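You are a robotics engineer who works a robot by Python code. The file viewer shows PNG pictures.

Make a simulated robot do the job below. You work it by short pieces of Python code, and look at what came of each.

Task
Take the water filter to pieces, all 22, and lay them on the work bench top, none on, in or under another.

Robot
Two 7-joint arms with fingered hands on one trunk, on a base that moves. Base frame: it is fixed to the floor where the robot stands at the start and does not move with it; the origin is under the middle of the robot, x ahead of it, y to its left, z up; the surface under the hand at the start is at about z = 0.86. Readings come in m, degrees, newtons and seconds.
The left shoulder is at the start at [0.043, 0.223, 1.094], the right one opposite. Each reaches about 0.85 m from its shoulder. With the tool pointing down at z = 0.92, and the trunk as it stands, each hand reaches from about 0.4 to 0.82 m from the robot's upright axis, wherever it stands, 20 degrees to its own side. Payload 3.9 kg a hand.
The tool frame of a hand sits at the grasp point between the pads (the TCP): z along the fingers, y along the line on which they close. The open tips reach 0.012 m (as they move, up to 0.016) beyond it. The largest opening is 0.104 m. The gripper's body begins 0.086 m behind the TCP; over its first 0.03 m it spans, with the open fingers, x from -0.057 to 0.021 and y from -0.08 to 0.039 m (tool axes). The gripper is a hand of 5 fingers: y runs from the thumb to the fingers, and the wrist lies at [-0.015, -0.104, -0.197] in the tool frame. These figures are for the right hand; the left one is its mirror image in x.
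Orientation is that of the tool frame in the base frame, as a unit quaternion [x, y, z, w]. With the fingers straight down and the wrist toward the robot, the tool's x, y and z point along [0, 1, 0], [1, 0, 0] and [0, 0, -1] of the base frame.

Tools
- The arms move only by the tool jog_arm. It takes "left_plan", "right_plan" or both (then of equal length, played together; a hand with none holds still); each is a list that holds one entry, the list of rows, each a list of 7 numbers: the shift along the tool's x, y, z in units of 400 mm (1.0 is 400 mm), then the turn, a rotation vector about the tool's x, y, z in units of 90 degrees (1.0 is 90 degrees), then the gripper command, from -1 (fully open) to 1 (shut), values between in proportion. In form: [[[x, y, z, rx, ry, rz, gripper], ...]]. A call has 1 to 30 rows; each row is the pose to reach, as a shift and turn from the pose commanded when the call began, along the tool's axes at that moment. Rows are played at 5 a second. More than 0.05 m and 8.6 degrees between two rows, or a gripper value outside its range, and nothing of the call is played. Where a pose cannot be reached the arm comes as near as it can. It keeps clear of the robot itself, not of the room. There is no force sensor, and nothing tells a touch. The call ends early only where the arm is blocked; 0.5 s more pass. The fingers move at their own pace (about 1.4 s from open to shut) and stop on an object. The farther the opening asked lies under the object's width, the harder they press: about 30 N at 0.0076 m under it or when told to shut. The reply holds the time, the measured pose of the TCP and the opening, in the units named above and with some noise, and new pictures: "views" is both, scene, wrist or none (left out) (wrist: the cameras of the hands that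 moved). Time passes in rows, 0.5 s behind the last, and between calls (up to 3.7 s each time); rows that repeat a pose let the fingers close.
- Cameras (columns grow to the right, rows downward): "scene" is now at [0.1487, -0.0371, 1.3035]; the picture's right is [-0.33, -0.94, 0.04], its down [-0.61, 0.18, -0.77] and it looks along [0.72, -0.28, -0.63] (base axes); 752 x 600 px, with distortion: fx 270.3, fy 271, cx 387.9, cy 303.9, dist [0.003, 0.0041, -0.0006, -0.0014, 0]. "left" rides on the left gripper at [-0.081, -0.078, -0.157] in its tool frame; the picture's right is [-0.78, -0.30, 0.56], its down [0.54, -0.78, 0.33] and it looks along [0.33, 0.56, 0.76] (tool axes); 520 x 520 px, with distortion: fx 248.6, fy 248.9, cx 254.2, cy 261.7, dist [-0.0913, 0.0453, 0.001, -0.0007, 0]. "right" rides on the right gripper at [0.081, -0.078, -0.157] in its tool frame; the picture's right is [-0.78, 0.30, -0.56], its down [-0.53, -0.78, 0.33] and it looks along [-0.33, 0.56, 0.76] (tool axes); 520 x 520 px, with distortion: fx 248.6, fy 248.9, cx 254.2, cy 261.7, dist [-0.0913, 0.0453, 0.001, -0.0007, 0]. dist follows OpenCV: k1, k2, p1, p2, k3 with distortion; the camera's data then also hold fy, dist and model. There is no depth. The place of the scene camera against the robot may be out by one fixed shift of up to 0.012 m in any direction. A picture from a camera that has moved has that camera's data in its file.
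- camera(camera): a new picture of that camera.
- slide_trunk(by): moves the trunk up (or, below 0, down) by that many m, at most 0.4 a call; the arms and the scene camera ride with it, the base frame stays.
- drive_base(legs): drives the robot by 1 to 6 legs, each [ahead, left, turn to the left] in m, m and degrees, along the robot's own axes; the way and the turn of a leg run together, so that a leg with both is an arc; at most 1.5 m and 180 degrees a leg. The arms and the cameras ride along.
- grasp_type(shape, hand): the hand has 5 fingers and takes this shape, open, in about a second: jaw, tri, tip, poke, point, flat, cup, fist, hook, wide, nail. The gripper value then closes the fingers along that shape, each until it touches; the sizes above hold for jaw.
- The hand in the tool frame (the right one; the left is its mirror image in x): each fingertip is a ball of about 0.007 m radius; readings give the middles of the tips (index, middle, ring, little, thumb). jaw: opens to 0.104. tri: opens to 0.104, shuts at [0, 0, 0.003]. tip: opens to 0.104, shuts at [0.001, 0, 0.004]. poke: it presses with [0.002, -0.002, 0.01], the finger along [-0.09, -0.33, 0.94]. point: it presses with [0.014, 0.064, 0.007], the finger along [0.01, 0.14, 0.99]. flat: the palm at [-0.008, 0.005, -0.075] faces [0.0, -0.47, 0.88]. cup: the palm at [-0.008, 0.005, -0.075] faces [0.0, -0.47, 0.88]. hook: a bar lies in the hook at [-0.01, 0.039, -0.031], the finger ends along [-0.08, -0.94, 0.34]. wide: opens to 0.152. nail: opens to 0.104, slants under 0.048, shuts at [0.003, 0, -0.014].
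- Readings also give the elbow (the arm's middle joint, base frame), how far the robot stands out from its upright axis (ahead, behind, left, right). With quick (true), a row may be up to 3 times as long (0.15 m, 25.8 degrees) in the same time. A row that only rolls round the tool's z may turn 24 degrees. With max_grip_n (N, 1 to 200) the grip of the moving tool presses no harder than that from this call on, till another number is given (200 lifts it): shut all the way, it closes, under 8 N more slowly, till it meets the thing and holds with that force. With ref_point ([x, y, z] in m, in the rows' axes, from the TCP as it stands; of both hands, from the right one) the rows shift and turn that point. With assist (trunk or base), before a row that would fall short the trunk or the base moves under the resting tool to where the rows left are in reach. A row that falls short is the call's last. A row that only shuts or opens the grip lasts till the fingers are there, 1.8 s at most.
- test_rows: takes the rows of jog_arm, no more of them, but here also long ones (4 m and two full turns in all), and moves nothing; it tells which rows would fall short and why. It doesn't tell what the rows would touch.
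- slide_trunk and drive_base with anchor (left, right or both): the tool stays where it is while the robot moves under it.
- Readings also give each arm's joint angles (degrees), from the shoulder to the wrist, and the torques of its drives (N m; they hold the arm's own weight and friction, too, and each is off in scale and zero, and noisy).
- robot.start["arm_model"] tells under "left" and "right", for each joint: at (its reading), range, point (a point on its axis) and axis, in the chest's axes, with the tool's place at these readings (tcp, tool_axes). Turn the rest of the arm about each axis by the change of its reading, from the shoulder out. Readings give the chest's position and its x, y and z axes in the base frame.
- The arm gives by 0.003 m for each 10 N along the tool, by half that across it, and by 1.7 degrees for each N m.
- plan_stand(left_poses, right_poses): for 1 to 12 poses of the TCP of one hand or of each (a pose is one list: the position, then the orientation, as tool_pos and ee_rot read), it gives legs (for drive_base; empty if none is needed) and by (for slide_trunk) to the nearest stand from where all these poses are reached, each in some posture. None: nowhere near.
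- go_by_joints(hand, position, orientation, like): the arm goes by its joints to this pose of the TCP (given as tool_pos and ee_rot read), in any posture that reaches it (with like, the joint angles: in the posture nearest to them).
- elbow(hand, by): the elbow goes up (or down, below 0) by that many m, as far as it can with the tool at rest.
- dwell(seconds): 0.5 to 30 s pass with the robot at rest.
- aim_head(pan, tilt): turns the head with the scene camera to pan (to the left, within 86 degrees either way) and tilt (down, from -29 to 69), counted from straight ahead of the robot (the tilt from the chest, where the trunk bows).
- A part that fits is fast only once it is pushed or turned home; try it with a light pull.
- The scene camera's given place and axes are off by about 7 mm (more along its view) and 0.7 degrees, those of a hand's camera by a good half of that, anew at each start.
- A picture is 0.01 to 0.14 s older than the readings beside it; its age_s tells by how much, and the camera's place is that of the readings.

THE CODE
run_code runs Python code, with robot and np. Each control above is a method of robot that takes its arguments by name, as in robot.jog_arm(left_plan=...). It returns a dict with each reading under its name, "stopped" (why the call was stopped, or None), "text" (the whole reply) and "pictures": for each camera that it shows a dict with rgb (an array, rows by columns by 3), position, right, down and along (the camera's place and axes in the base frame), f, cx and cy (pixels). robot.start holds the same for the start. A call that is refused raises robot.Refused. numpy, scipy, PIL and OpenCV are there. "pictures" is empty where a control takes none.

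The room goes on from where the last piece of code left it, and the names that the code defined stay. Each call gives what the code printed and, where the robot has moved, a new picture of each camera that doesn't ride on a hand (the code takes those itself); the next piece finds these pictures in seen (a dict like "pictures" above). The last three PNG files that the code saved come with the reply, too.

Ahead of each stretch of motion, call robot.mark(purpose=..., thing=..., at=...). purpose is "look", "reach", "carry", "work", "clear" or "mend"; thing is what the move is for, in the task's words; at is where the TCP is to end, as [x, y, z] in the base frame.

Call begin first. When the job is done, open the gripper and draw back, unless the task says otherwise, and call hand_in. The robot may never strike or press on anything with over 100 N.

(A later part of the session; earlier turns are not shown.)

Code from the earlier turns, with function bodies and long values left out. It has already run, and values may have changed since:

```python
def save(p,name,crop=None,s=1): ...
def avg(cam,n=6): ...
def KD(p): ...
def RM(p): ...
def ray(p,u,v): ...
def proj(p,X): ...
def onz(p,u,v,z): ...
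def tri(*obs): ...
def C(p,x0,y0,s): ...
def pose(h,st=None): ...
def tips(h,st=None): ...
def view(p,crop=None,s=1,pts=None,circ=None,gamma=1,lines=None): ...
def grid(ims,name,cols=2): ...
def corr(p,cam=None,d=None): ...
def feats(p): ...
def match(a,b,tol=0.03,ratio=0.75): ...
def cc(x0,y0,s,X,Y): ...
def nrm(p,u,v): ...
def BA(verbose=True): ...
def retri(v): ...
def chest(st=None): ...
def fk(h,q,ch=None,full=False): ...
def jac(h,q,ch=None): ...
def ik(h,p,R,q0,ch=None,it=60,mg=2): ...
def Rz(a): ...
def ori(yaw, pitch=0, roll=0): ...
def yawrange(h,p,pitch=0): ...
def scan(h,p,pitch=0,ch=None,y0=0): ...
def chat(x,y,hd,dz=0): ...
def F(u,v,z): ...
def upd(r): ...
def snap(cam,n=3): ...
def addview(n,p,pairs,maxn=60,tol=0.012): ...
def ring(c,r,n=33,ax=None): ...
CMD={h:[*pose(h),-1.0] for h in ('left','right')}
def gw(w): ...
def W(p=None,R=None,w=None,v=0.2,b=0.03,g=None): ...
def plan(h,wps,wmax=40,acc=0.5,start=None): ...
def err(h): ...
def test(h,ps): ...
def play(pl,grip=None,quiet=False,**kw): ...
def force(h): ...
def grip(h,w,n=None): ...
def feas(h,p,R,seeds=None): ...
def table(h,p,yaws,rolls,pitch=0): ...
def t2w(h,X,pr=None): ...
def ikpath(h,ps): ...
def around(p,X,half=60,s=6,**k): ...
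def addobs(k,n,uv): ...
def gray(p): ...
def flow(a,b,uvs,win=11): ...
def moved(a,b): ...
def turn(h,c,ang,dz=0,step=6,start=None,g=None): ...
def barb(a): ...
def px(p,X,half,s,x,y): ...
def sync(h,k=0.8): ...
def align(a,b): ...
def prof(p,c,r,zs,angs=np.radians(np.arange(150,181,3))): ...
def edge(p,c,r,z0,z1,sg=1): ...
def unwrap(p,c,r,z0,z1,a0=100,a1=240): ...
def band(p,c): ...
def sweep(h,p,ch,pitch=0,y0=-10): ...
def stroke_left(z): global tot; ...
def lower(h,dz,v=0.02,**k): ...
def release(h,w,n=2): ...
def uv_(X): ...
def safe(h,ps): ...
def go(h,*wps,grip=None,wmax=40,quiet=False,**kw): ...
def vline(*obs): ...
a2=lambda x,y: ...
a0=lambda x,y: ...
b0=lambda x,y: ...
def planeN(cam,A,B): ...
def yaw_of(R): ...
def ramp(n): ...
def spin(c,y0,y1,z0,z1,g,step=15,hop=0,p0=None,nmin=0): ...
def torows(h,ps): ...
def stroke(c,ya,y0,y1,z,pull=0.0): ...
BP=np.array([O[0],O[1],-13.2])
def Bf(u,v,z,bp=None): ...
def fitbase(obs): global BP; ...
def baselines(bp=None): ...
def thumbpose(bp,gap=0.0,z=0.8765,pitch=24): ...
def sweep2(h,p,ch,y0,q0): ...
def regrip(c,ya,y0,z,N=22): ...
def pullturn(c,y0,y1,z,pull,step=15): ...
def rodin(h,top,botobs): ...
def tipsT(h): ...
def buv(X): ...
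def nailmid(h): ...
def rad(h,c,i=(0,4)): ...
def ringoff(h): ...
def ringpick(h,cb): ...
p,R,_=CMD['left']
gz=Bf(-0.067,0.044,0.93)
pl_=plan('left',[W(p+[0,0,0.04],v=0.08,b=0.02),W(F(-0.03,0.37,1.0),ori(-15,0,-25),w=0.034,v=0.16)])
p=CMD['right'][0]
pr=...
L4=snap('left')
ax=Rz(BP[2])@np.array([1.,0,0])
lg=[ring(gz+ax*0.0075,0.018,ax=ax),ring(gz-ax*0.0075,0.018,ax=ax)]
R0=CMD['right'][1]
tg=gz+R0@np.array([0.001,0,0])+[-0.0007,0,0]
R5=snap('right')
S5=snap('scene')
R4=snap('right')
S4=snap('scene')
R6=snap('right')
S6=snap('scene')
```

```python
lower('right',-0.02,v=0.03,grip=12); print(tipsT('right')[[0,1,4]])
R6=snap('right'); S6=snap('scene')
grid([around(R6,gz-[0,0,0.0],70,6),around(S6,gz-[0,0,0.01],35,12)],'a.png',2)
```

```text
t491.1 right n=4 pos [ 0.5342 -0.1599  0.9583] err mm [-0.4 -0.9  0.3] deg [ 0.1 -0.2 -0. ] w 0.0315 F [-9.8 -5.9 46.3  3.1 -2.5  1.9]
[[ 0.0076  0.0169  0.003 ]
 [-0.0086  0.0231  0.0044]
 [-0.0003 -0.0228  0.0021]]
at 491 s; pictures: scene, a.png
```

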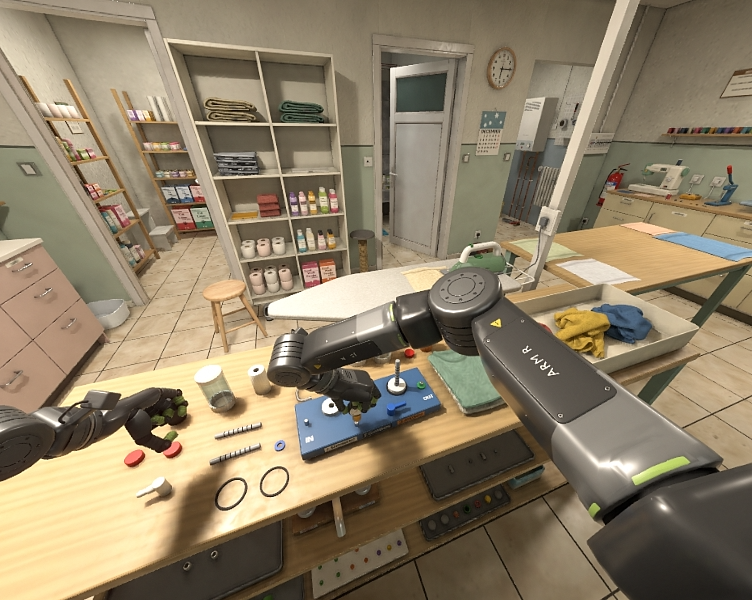

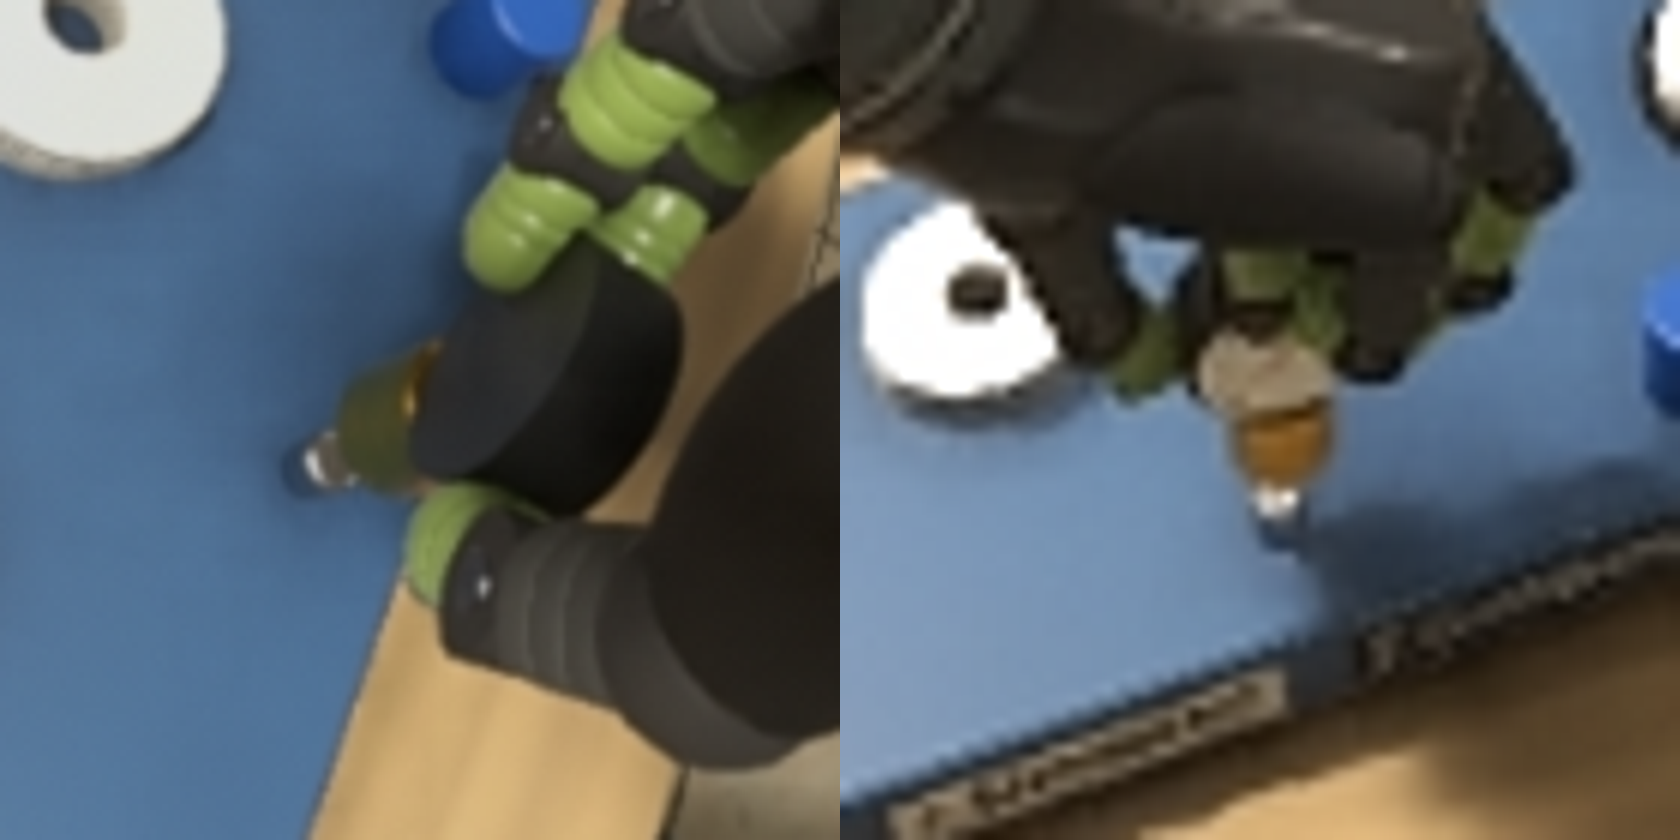

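```python
tg=F(-0.116,0.10,0.9035)
robot.mark(purpose='carry',thing='pressure gauge',at=[float(x) for x in tg])
p=CMD['right'][0]
go('right',W(p+[-0.004,0.002,0.006],v=0.06,b=0.005),W(tg+[0,0,0.05],ori(-100),v=0.1,b=0.02),W(tg+[0,0,0.008],v=0.06,b=0.004),W(tg,v=0.015)); print(tipsT('right')[[0,1,4]])
R6=snap('right'); S6=snap('scene')
ln=[ring(np.r_[tg[:2],0.862],0.009)]
grid([around(R6,tg-[0,0,0.02],70,6,lines=ln),around(S6,tg-[0,0,0.02],35,12,lines=ln)],'a.png',2)
```

```text
t493.7 right n=11 pos [ 0.4851 -0.0837  0.9026] err mm [-0.3 -0.  -0.9] deg [-0.  -0.1  0. ] w 0.0299 F [-4.5 -8.9 47.4  3.8 -2.1  2.1]
[[ 0.0087  0.0169  0.0038]
 [-0.0086  0.0231  0.0044]
 [-0.0001 -0.0229  0.0019]]
at 494 s; pictures: scene, a.png
```

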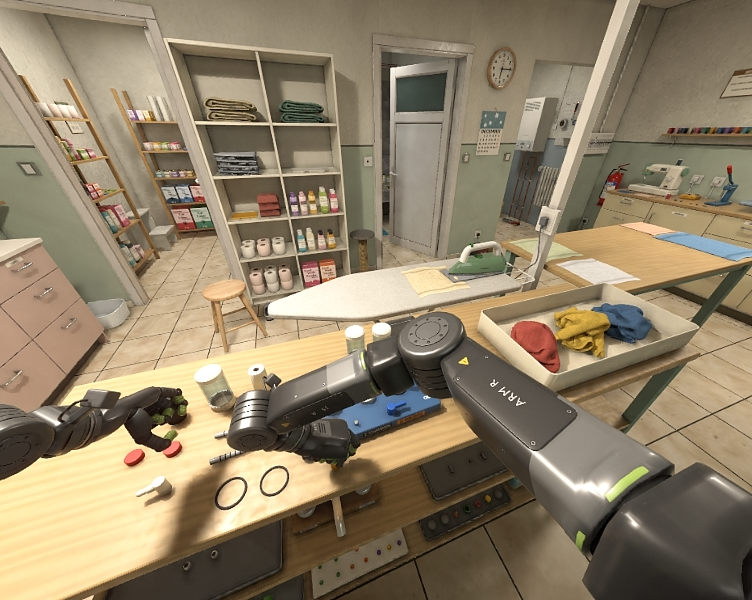

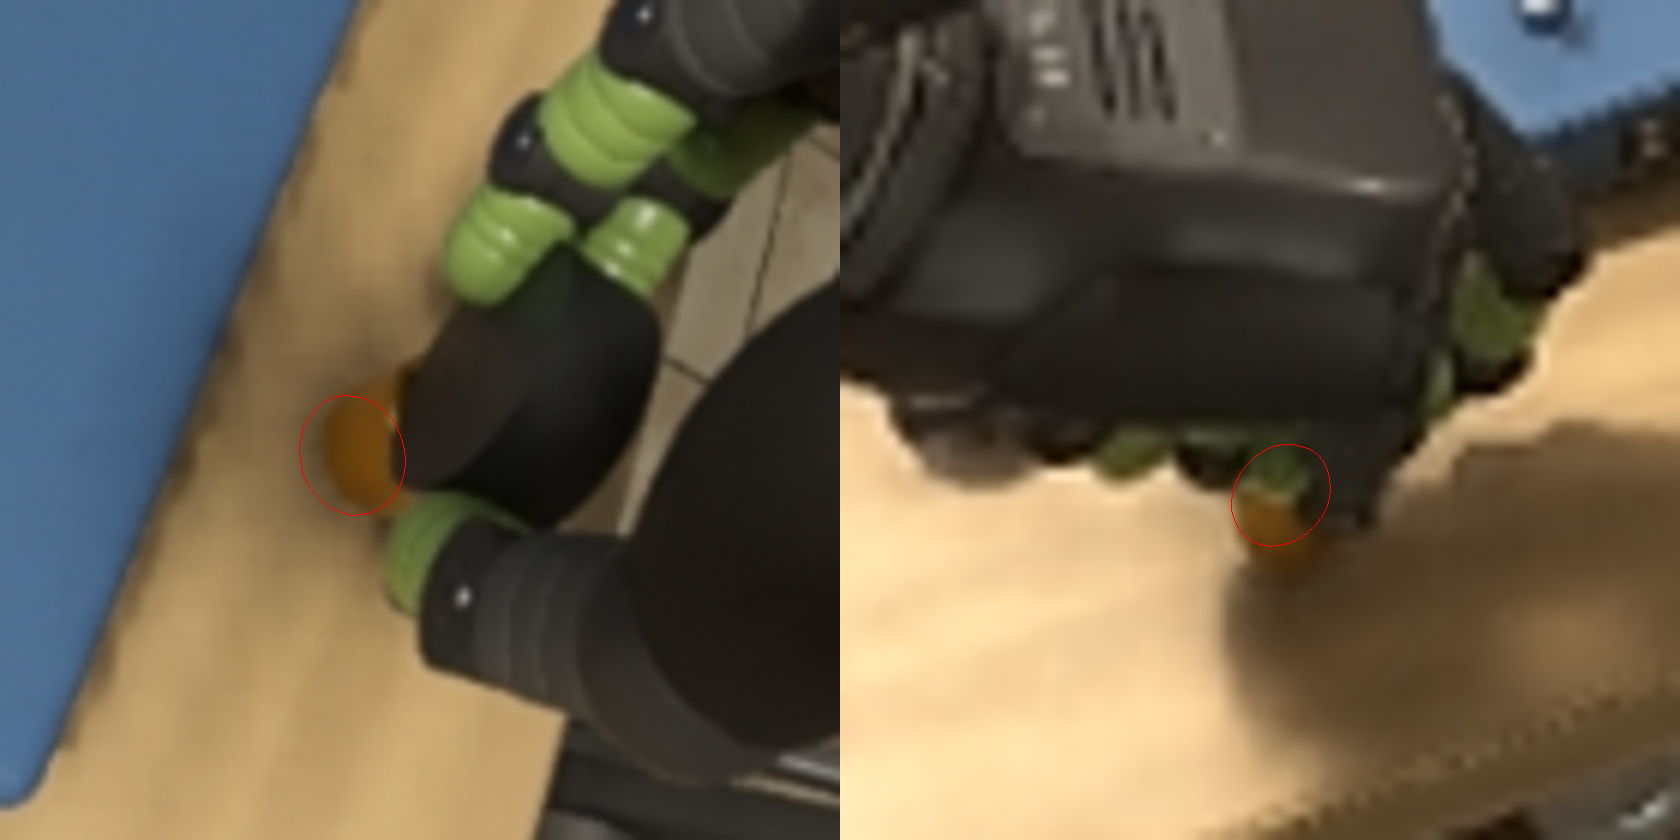

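```python
lower('right',0.0025,v=0.008); print(tipsT('right')[[0,1,4]])
R7=snap('right')
X=pose('right')[0]-[0,0,0.02]
grid([around(R6,X,50,8),around(R7,X,50,8)],'a.png',2)
```

```text
t494.5 right n=2 pos [ 0.4852 -0.0836  0.901 ] err mm [-0.2  0.1  0. ] deg [-0.  -0.1  0. ] w 0.0308 F [-2.3 -7.2 45.1  3.4 -1.6  1.8]
[[ 0.0091  0.0171  0.0026]
 [-0.0086  0.0231  0.0044]
 [-0.0001 -0.0229  0.0019]]
at 494 s; pictures: scene, a.png
```

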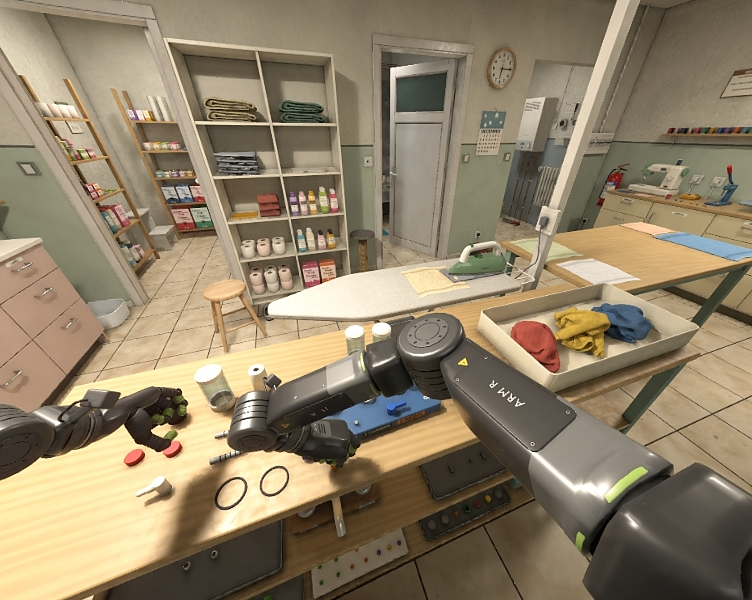

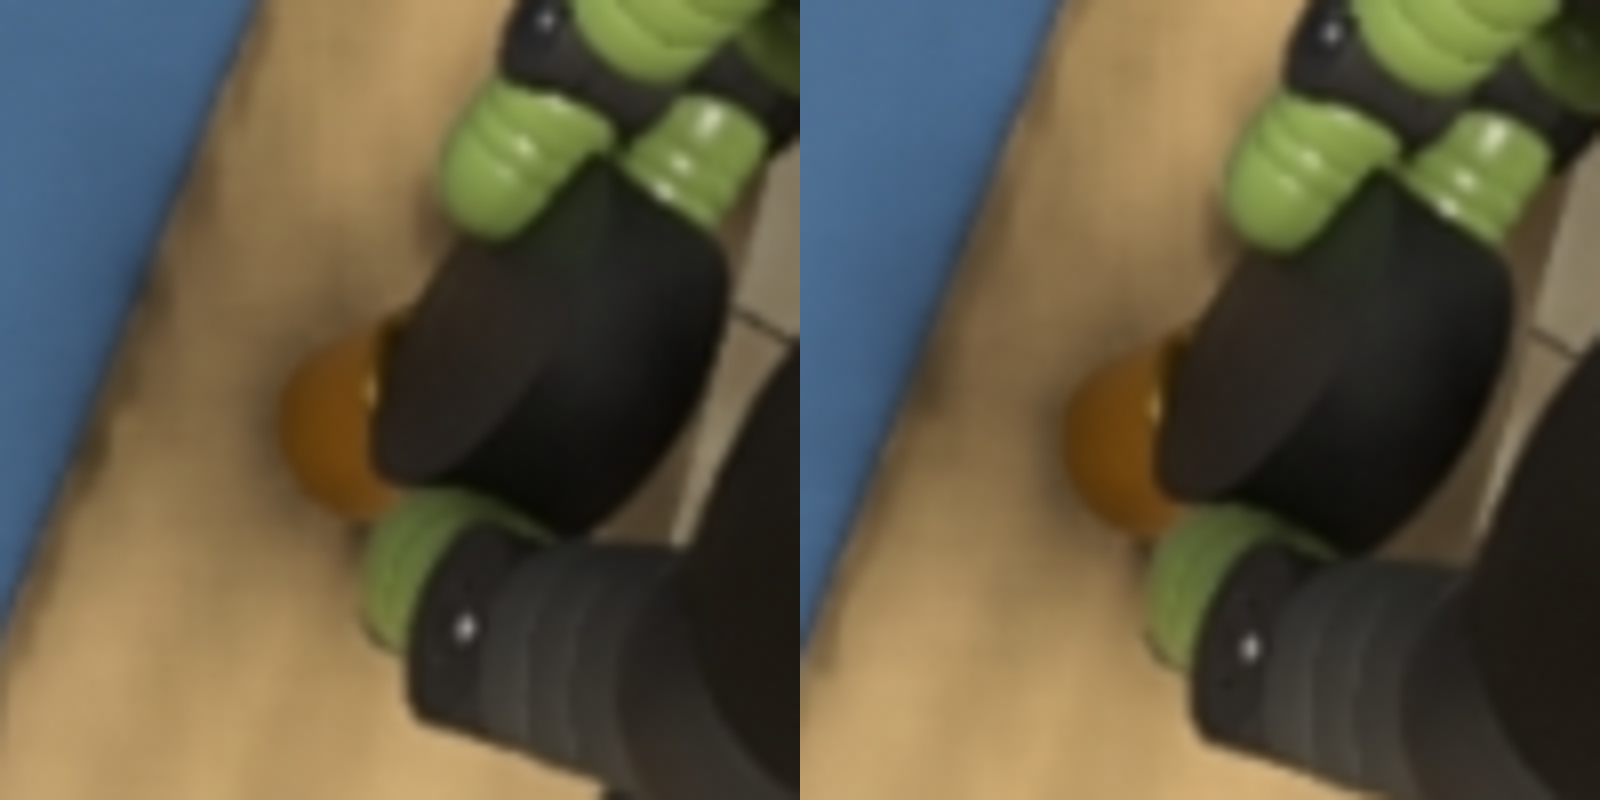

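```python
lower('right',0.0015,v=0.008); print(tipsT('right')[[0,1,4]])
```

```text
t495.2 right n=1 pos [ 0.4867 -0.084   0.9007] err mm [ 1.3 -0.3  1.2] deg [-0.  -0.1  0. ] w 0.0309 F [-2.9 -6.7 45.3  3.3 -1.6  1.7]
[[ 0.0091  0.0171  0.0026]
 [-0.0086  0.0231  0.0044]
 [-0.0003 -0.023   0.0025]]
at 495 s; pictures: scene
```

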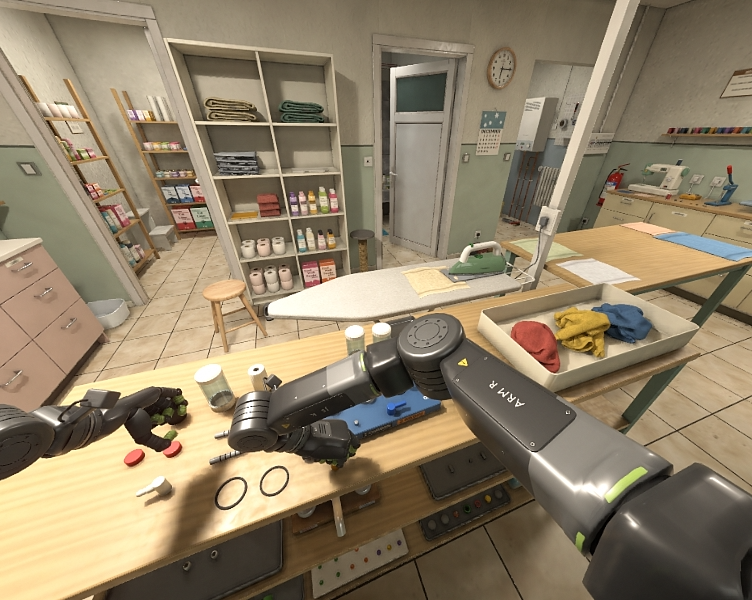

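```python
robot.mark(purpose='clear',thing='pressure gauge',at=[float(x) for x in CMD['right'][0]+[0,0,0.05]])
p,R,_=CMD['right']; p=p+[0,0,0.001]
play({'right':[(p,R,gw(w)) for w in (0.034,0.038,0.044,0.052,0.058)]},quiet=True)
vz=Bf(-0.065,-0.0455,0.9125)
robot.mark(purpose='reach',thing='valve lever',at=[float(x) for x in vz-[0,0,0.007]])
go('right',W(p+[0,0,0.06],v=0.08,b=0.015),W(vz+[-0.015,0.01,0.06],ori(-10),w=0.038,v=0.15,b=0.02),W(vz+[0,0,0.025],v=0.08))
R4=snap('right'); S4=snap('scene')
ln=[ring(vz,0.0105),ring(vz-[0,0,0.0235],0.0105)]
grid([around(R4,vz,70,6,lines=ln),view(S4,(230,350,440,510),5.2,lines=ln)],'a.png',2)
```

```text
t502.1 right n=17 pos [ 0.5236 -0.247   0.9364] err mm [ 0.1  0.7 -1.1] deg [ 0.3 -0.  -0.3] w 0.0382 F [-1.6 -2.  46.  -1.2  4.8  0.7]
at 502 s; pictures: scene
```

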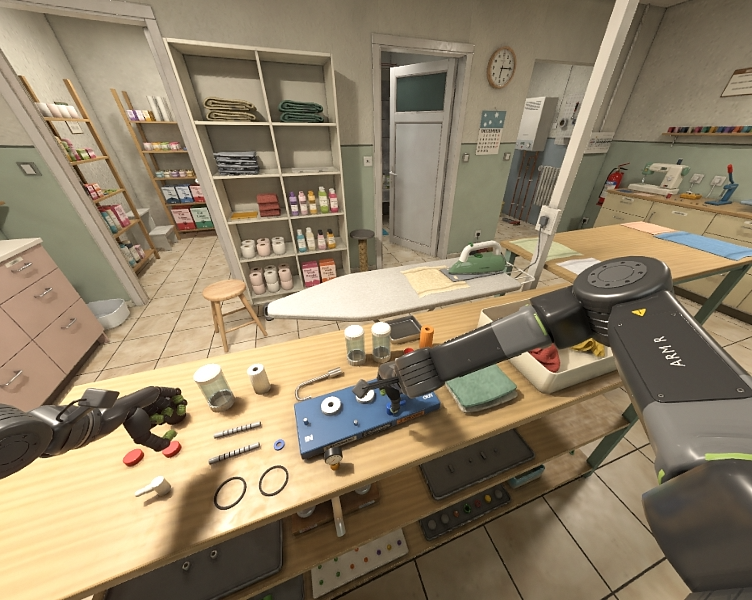

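```python
grid([around(R4,vz,70,6,lines=ln),view(S4,(230,350,440,510),5.2,lines=ln)],'c.png',2)
```

```text
at 502 s; pictures: none, as the robot has not moved
```

```python
import os,time
print(os.getcwd(),[(f,os.path.getsize(f),time.time()-os.path.getmtime(f)) for f in os.listdir('.') if f.endswith('.png')])
around(R4,vz,70,6,lines=ln).save('d.png')
```

```text
/workdir/runs/start0 [('a.png', 918987, 21.765488862991333), ('c.png', 918987, 11.177506685256958), ('b.png', 350737, 829.3535439968109)]
at 502 s; pictures: d.png
```

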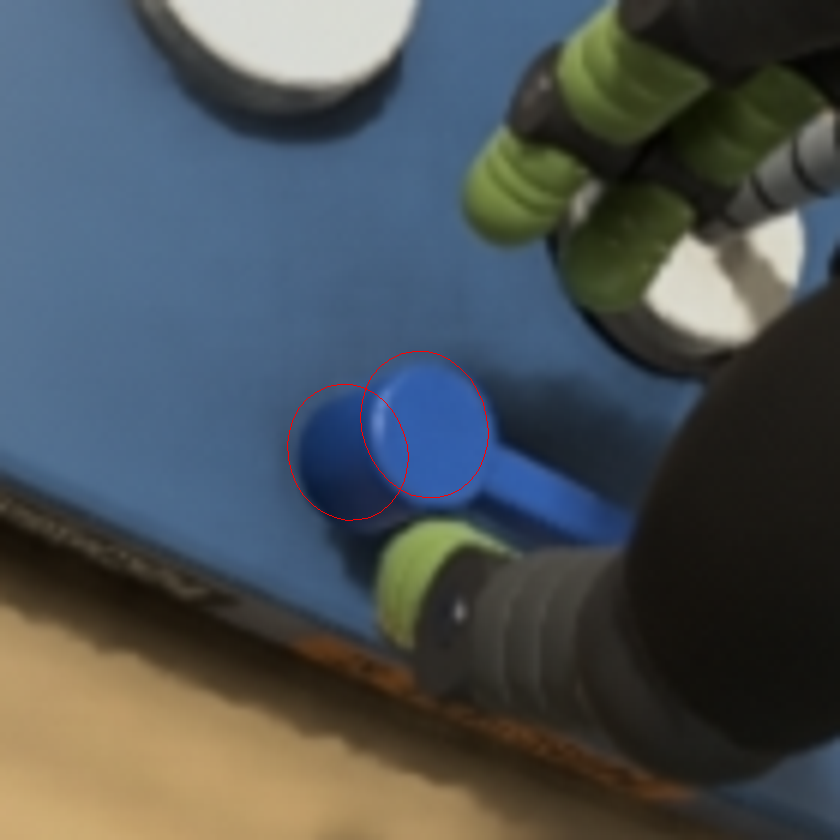

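```python
X=onz(*px(R4,vz,70,6,433,435),0.9125); print(X)
R0=CMD['right'][1]; tg=X+R0@np.array([0.001,0,0])-[0,0.0004,0]; tg[2]=0.9055
go('right',W(tg,v=0.05))
grip('right',0.0,22); print(tipsT('right')[[0,1,4]])
R5=snap('right'); S5=snap('scene')
robot.mark(purpose='work',thing='valve lever',at=[float(x) for x in tg+[0,0,0.02]])
lower('right',-0.0075,v=0.01); print(tipsT('right')[[0,1,4]])
R6=snap('right'); S6=snap('scene')
grid([around(R5,vz,60,7),around(R6,vz,60,7),around(S5,vz,60,7),around(S6,vz,60,7)],'a.png',2)
```

```text
[ 0.5222 -0.2492  0.9125]
t503.3 right n=4 pos [ 0.5222 -0.2466  0.9037] err mm [-0.2  2.  -1.8] deg [ 0.3 -0.  -0.3] w 0.0382 F [-2.4 -4.1 46.6 -0.5  4.5  1.1]
t504.9 right n=1 pos [ 0.5224 -0.248   0.9045] err mm [ 0.   0.6 -1. ] deg [ 0.4 -0.1 -0.3] w 0.0119 F [-5.9 -6.2 49.8 -0.3  5.   1.4]
[[ 0.0092  0.0118  0.0038]
 [-0.009   0.0136  0.0044]
 [-0.0006 -0.0166  0.0029]]
t506.2 right n=4 pos [ 0.5217 -0.2469  0.913 ] err mm [-0.7  1.7  0. ] deg [ 0.3 -0.  -0.3] w 0.0093 F [-2.1 -5.5 50.1 -1.   5.6  1.2]
[[ 0.0072  0.0111  0.0052]
 [-0.0107  0.0118  0.004 ]
 [ 0.0008 -0.0143  0.0035]]
at 506 s; pictures: scene, a.png
```

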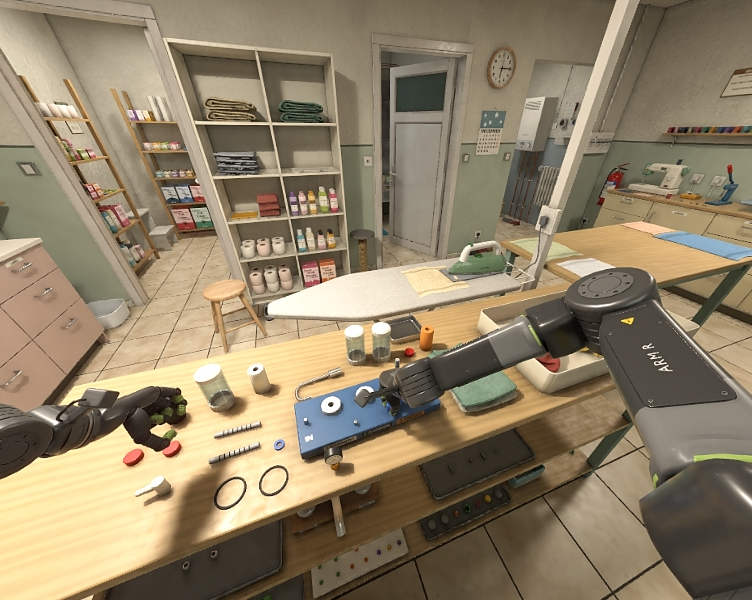

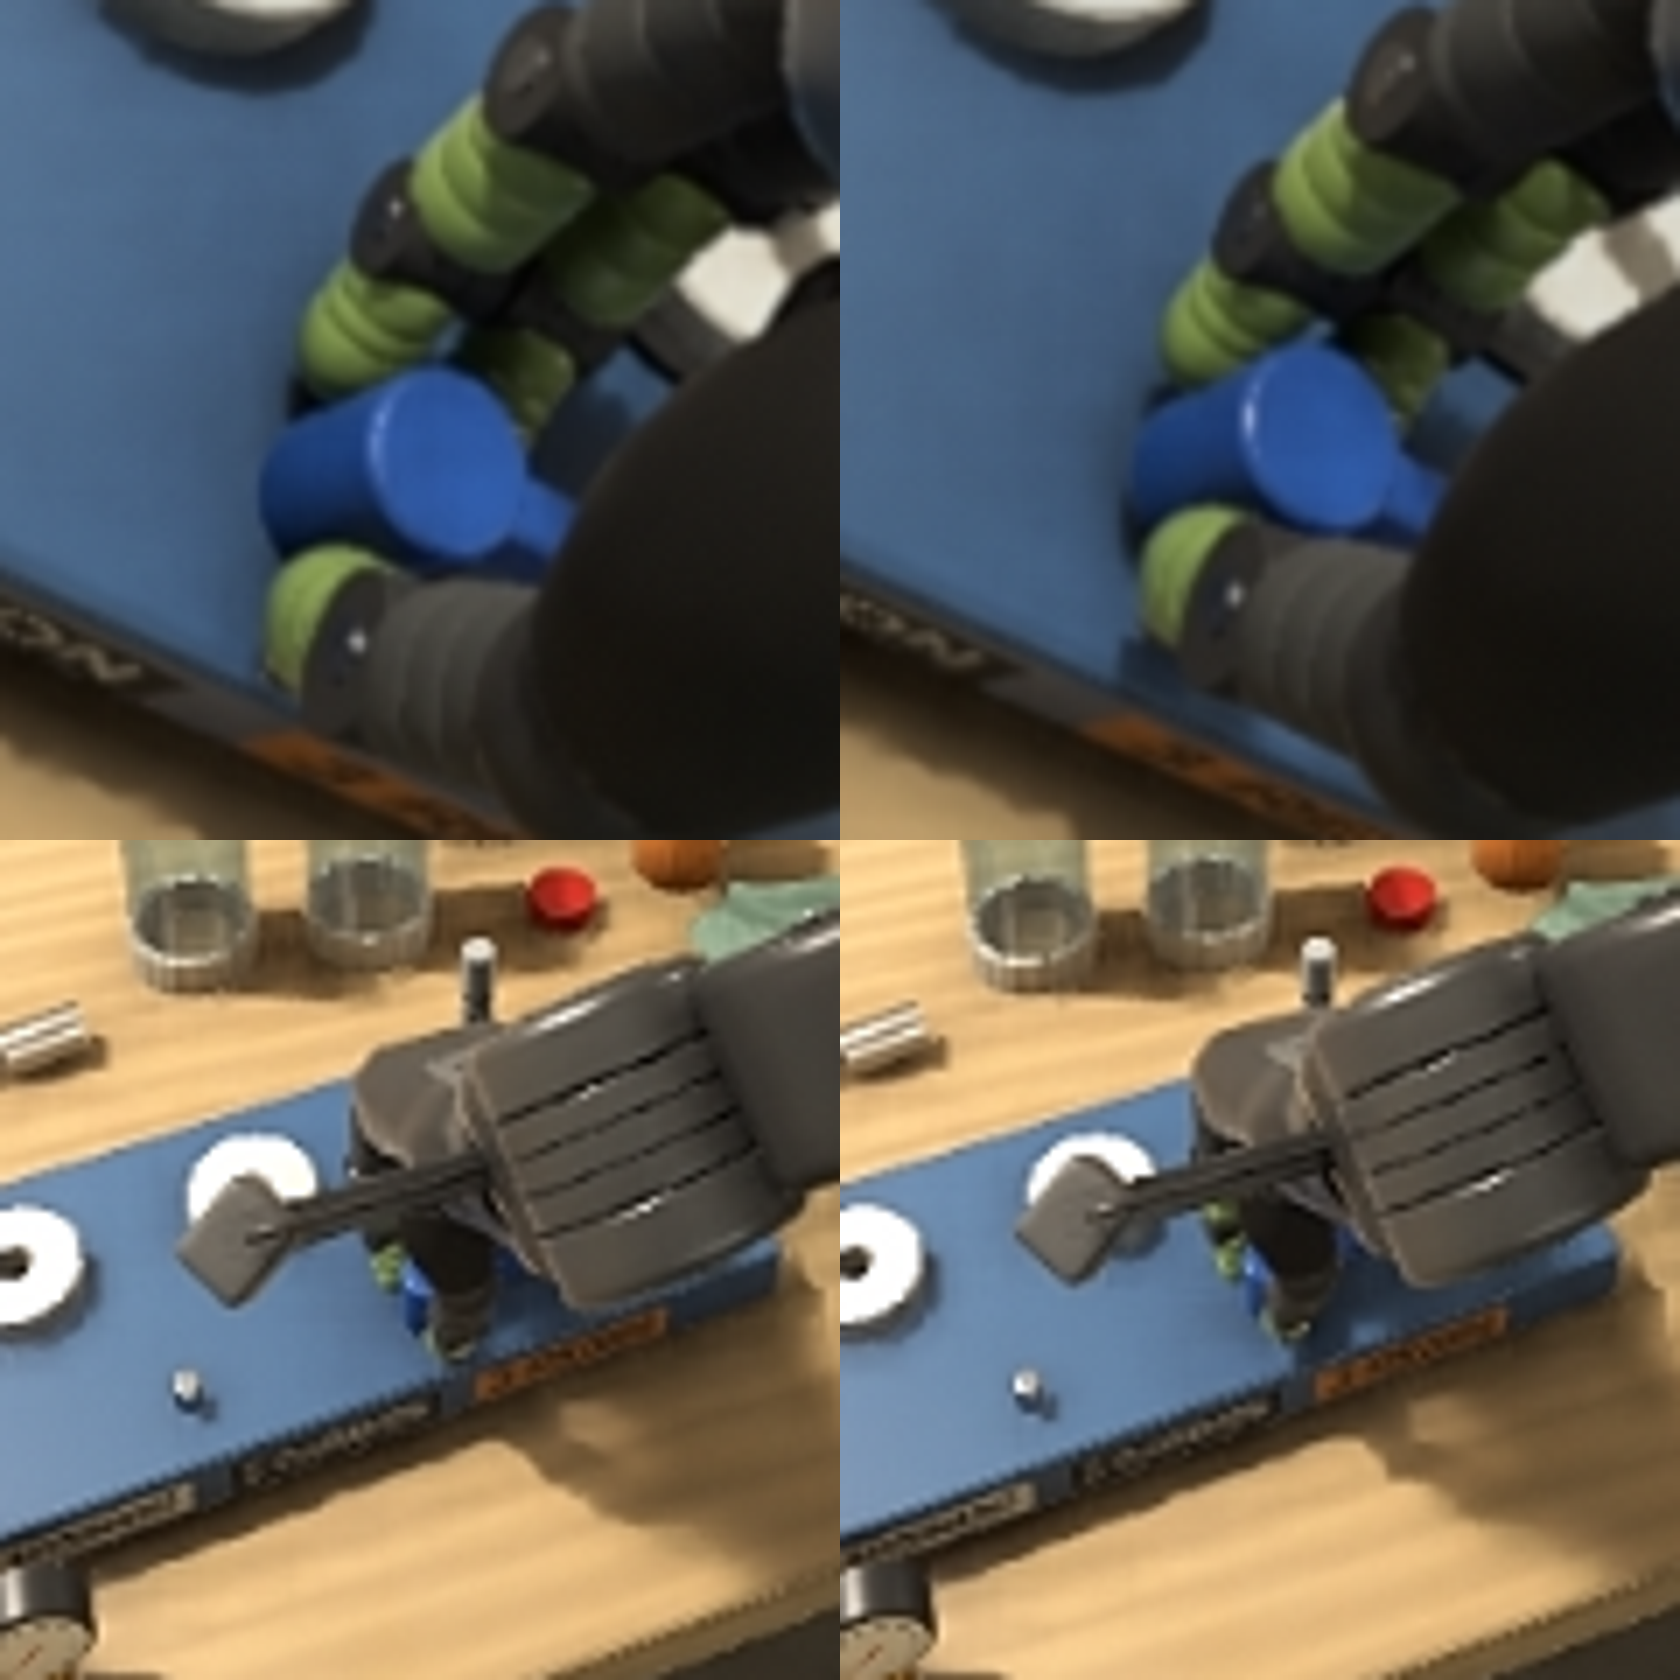

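```python
tg=F(-0.102,0.005,0.8765)
robot.mark(purpose='carry',thing='valve lever',at=[float(x) for x in tg])
p=CMD['right'][0]
go('right',W(p+[0,0,0.024],v=0.04,b=0.008),W(F(-0.09,-0.015,0.94),ori(-60),v=0.1,b=0.02),W(tg+[0,0,0.02],ori(-98),v=0.08,b=0.008),W(tg,v=0.025),grip=14); print(tipsT('right')[[0,1,4]])
R6=snap('right'); S6=snap('scene')
grid([around(R6,tg,100,4.2),view(S6,(280,360,440,500),5.5)],'a.png',2)
```

```text
t510.3 right n=18 pos [ 0.4772 -0.1788  0.8768] err mm [-0.1  0.5  0.3] deg [-0.1 -0.1 -0.1] w 0.0106 F [ -5.9 -10.2  47.2   4.3  -1.8   2. ]
[[ 0.0081  0.0108  0.0045]
 [-0.0096  0.0124  0.0038]
 [-0.0006 -0.0172  0.0028]]
at 510 s; pictures: scene, a.png
```

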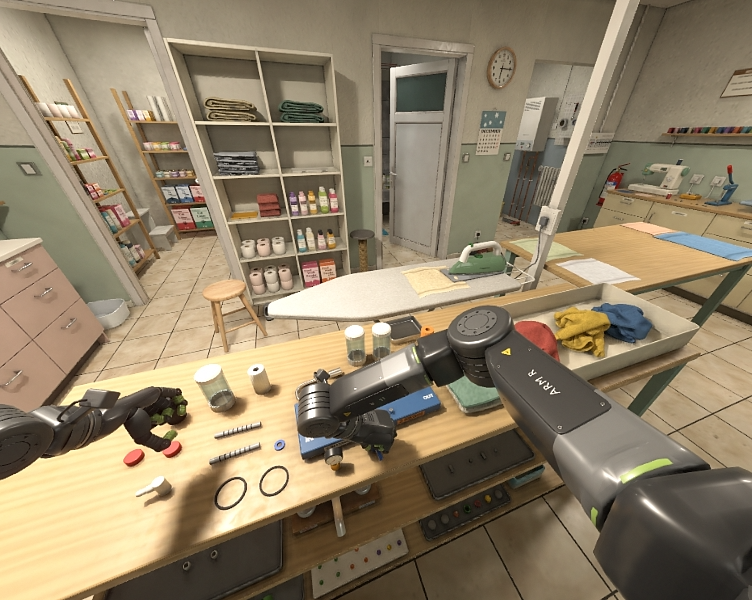

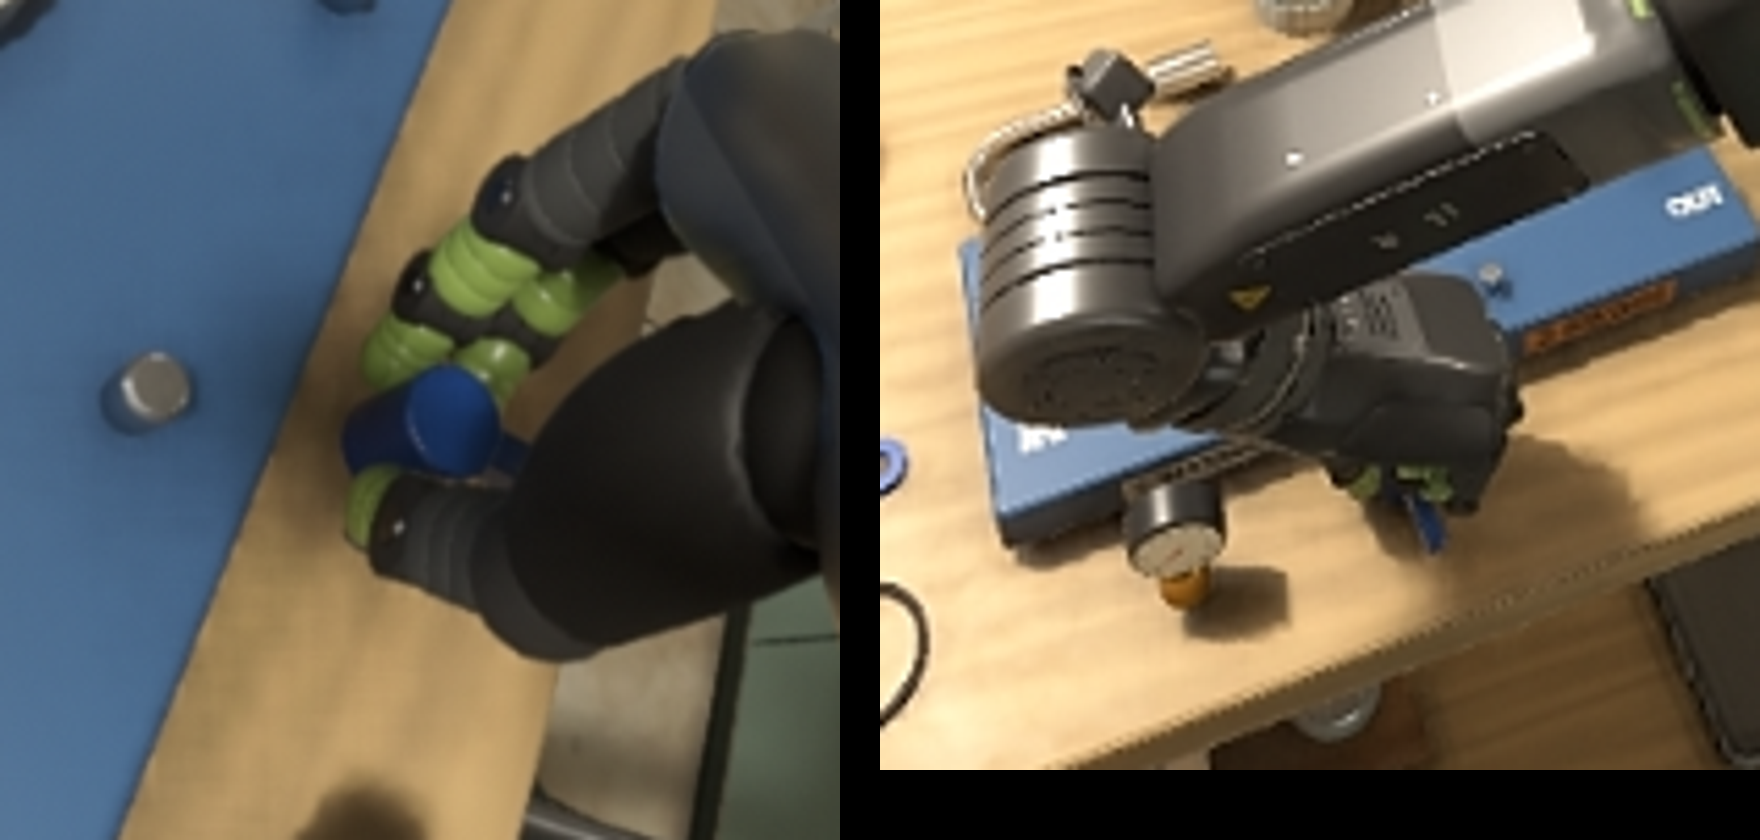

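```python
robot.mark(purpose='clear',thing='valve lever',at=[float(x) for x in CMD['right'][0]+[0,0,0.05]])
p,R,_=CMD['right']; p=p-[0,0,0.001]
play({'right':[(p,R,1.0)]+[(p,R,gw(w)) for w in (0.018,0.026,0.034)]},quiet=True)
wg=Bf(-0.018,-0.156,0.889)
robot.mark(purpose='reach',thing='green washer',at=[float(x) for x in wg-[0,0,0.006]])
go('right',W(p+[0,0,0.055],v=0.08,b=0.015),W(Bf(-0.105,-0.10,0.945),ori(-35),v=0.15,b=0.03),W(Bf(-0.04,-0.158,0.935),ori(-8),g=-0.6,v=0.12))
r=upd(robot.grasp_type(shape='nail',hand='right')); CMD['right']=[CMD['right'][0],CMD['right'][1],-1.0]
p,R,_=CMD['right']; g=gw(0.035)
play({'right':safe('right',[(p,R,g)]*2+plan('right',[W(wg+[0,0,0.04],v=0.05,b=0.01),W(wg+[0,0,0.018],v=0.05)],start=[p,R,g]))},grip=8)
print(tipsT('right')[[0,4]])
R4=snap('right'); S4=snap('scene')
ln=[ring(wg+[0,0,0.004],0.012),ring(wg+[0,0,0.017],0.0045)]
grid([around(R4,wg,60,7,lines=ln),view(S4,(280,350,460,500),5,lines=ln)],'a.png',2)
```

```text
t516.2 right n=16 pos [ 0.53   -0.363   0.9337] err mm [-2.1 -0.4 -1.3] deg [-0.1  0.1  0.1] w 0.0846 F [-4.3 -0.3 43.  -0.7  4.   0.6]
t520.3 right n=7 pos [ 0.5535 -0.3652  0.9056] err mm [-0.7 -1.4 -1.4] deg [-0.1  0.1 -0. ] w 0.0349 F [-7.1 -2.5 48.3 -0.4  4.6  1.1]
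[[ 0.0023  0.0248 -0.0141]
 [ 0.0014 -0.0254 -0.014 ]]
at 520 s; pictures: scene, a.png
```

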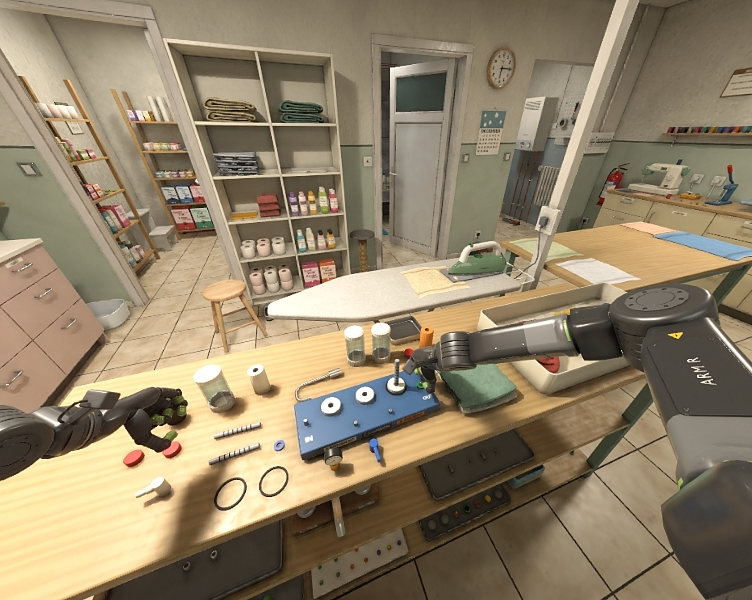

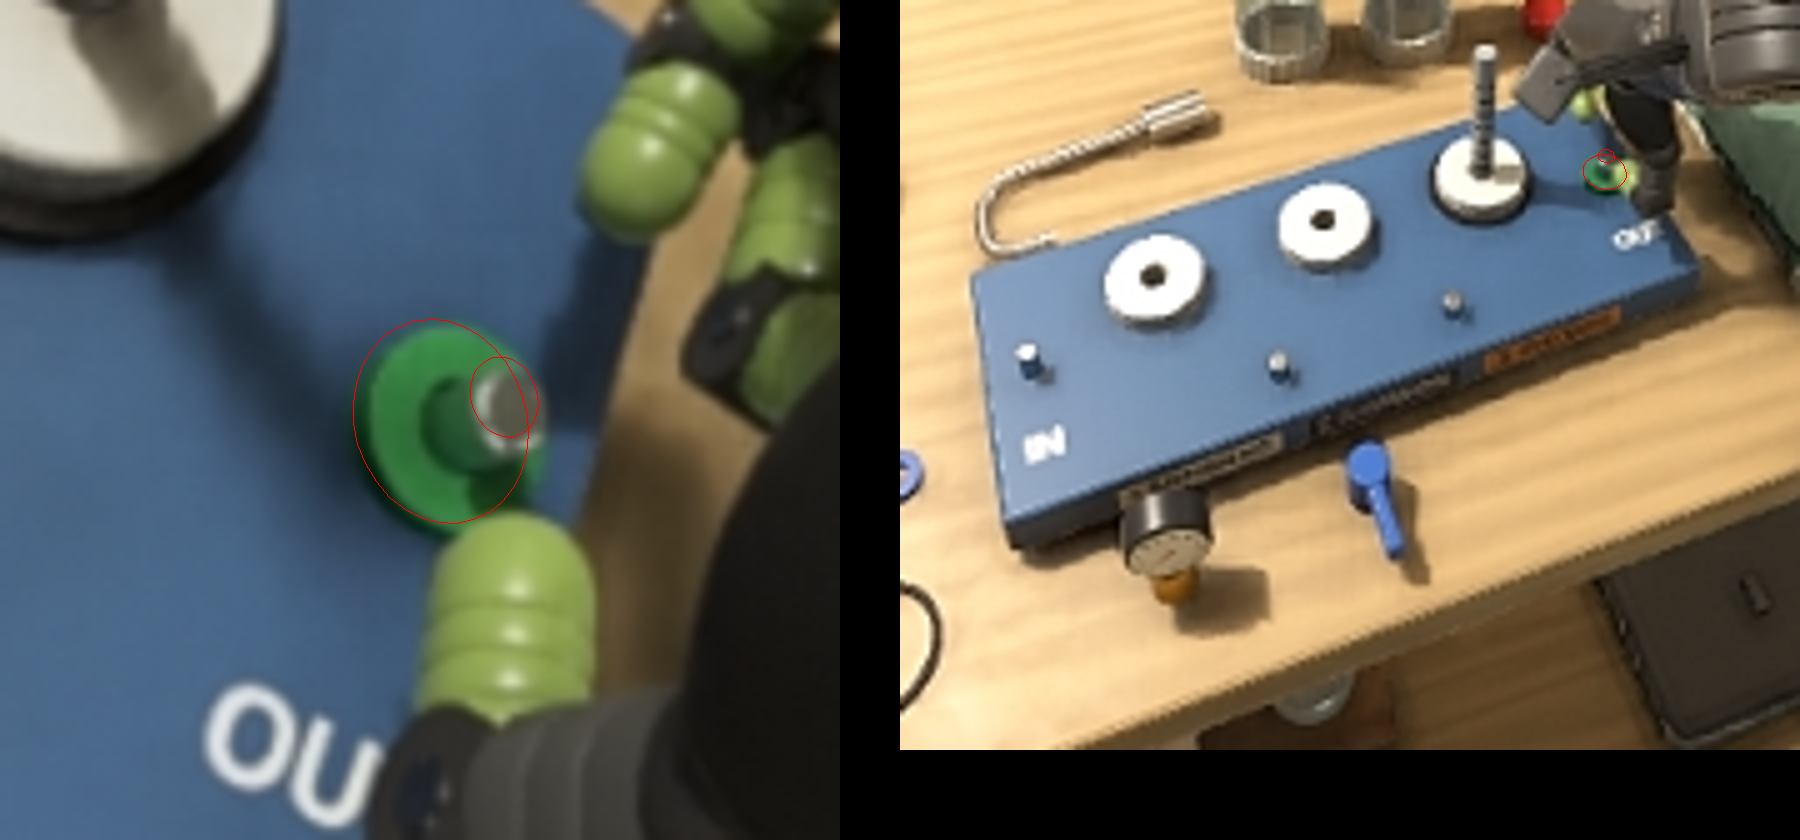

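```python
cw=onz(*px(R4,wg,60,7,458,428),0.8925); print(cw,wg)
p,R,_=CMD['right']; t=tips('right'); mid=(t[0]+t[4])/2+R@np.array([0.001,0,0])
tg=p+np.r_[(cw-mid)[:2],0]; tg[2]=0.8815
go('right',W(np.r_[tg[:2],0.899],v=0.04,b=0.003),W(tg+[0,0,0.006],v=0.04,b=0.003),W(tg,v=0.015)); print(rad('right',cw))
R5=snap('right')
p,R,_=CMD['right']
play({'right':[(p,R,1.0)]*4},grip=6); print(rad('right',cw))
R6=snap('right')
robot.mark(purpose='work',thing='green washer',at=[float(x) for x in tg+[0,0,0.025]])
lower('right',-0.011,v=0.02); print(rad('right',cw))
R7=snap('right')
grid([around(R5,wg,50,6),around(R6,wg,50,6),around(R7,wg,50,6)],'a.png',3)
```

```text
[ 0.5541 -0.3662  0.8925] [ 0.5542 -0.3638  0.889 ]
t521.5 right n=5 pos [ 0.5559 -0.3674  0.8833] err mm [1.2 0.3 1.8] deg [ 0.  0. -0.] w 0.0349 F [-7.2 -1.5 42.8 -0.1  4.1  0.9]
(array([0.8974, 0.898 ]), array([0.0259, 0.0237]))
t522.9 right n=4 pos [ 0.5559 -0.3675  0.8823] err mm [1.2 0.2 0.8] deg [-0.1 -0.1  0.1] w 0.0208 F [-7.3 -2.3 42.9 -0.1  4.7  1.1]
(array([0.897 , 0.8971]), array([0.0148, 0.0194]))
t524.0 right n=3 pos [ 0.5557 -0.3675  0.89  ] err mm [ 1.   0.2 -2.5] deg [-0.1  0.1 -0. ] w 0.0186 F [-9.1 -2.9 49.3  0.3  5.5  1.5]
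(array([0.9039, 0.9057]), array([0.0159, 0.0184]))
at 524 s; pictures: scene, a.png
```

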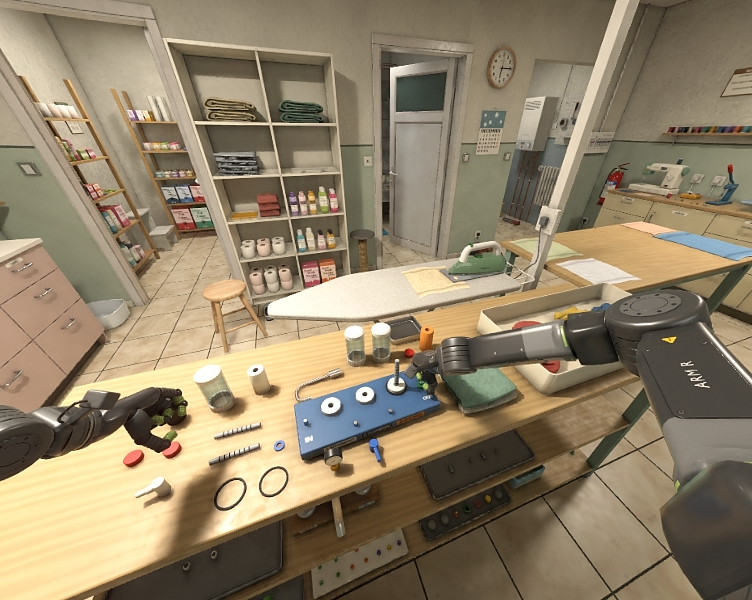

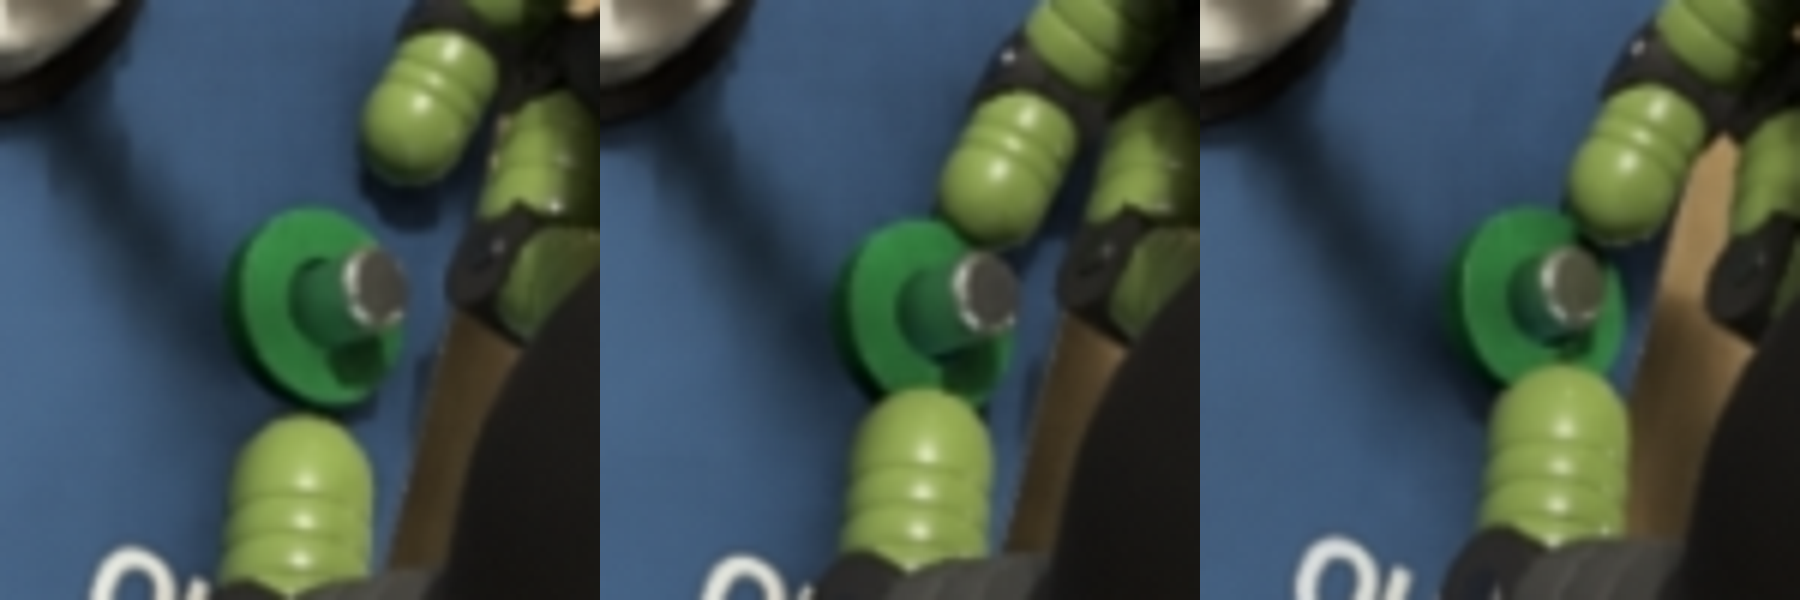

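```python
tg=F(-0.104,-0.18,0.8555)
robot.mark(purpose='carry',thing='green washer',at=[float(x) for x in tg])
p=CMD['right'][0]
go('right',W(p+[0,0,0.026],v=0.035,b=0.006),W(F(-0.085,-0.175,0.92),ori(-65),v=0.1,b=0.02),W(tg+[0,0,0.025],ori(-98),v=0.08,b=0.01),W(tg+[0,0,0.006],v=0.05,b=0.003),W(tg,v=0.02))
print(tips('right')[[0,4]])
R4=snap('right'); S4=snap('scene')
grid([around(R4,tg+[0,0,0.006],80,5.2),view(S4,(320,350,500,490),5.2)],'a.png',2)
```

```text
t528.0 right n=18 pos [ 0.4339 -0.3581  0.8556] err mm [0.8 0.9 0.1] deg [ 0.2 -0.2 -0. ] w 0.0 F [-4.2 -6.3 42.7  3.5 -0.8  1.5]
[[ 0.4376 -0.3608  0.8692]
 [ 0.4369 -0.3514  0.871 ]]
at 528 s; pictures: scene, a.png
```

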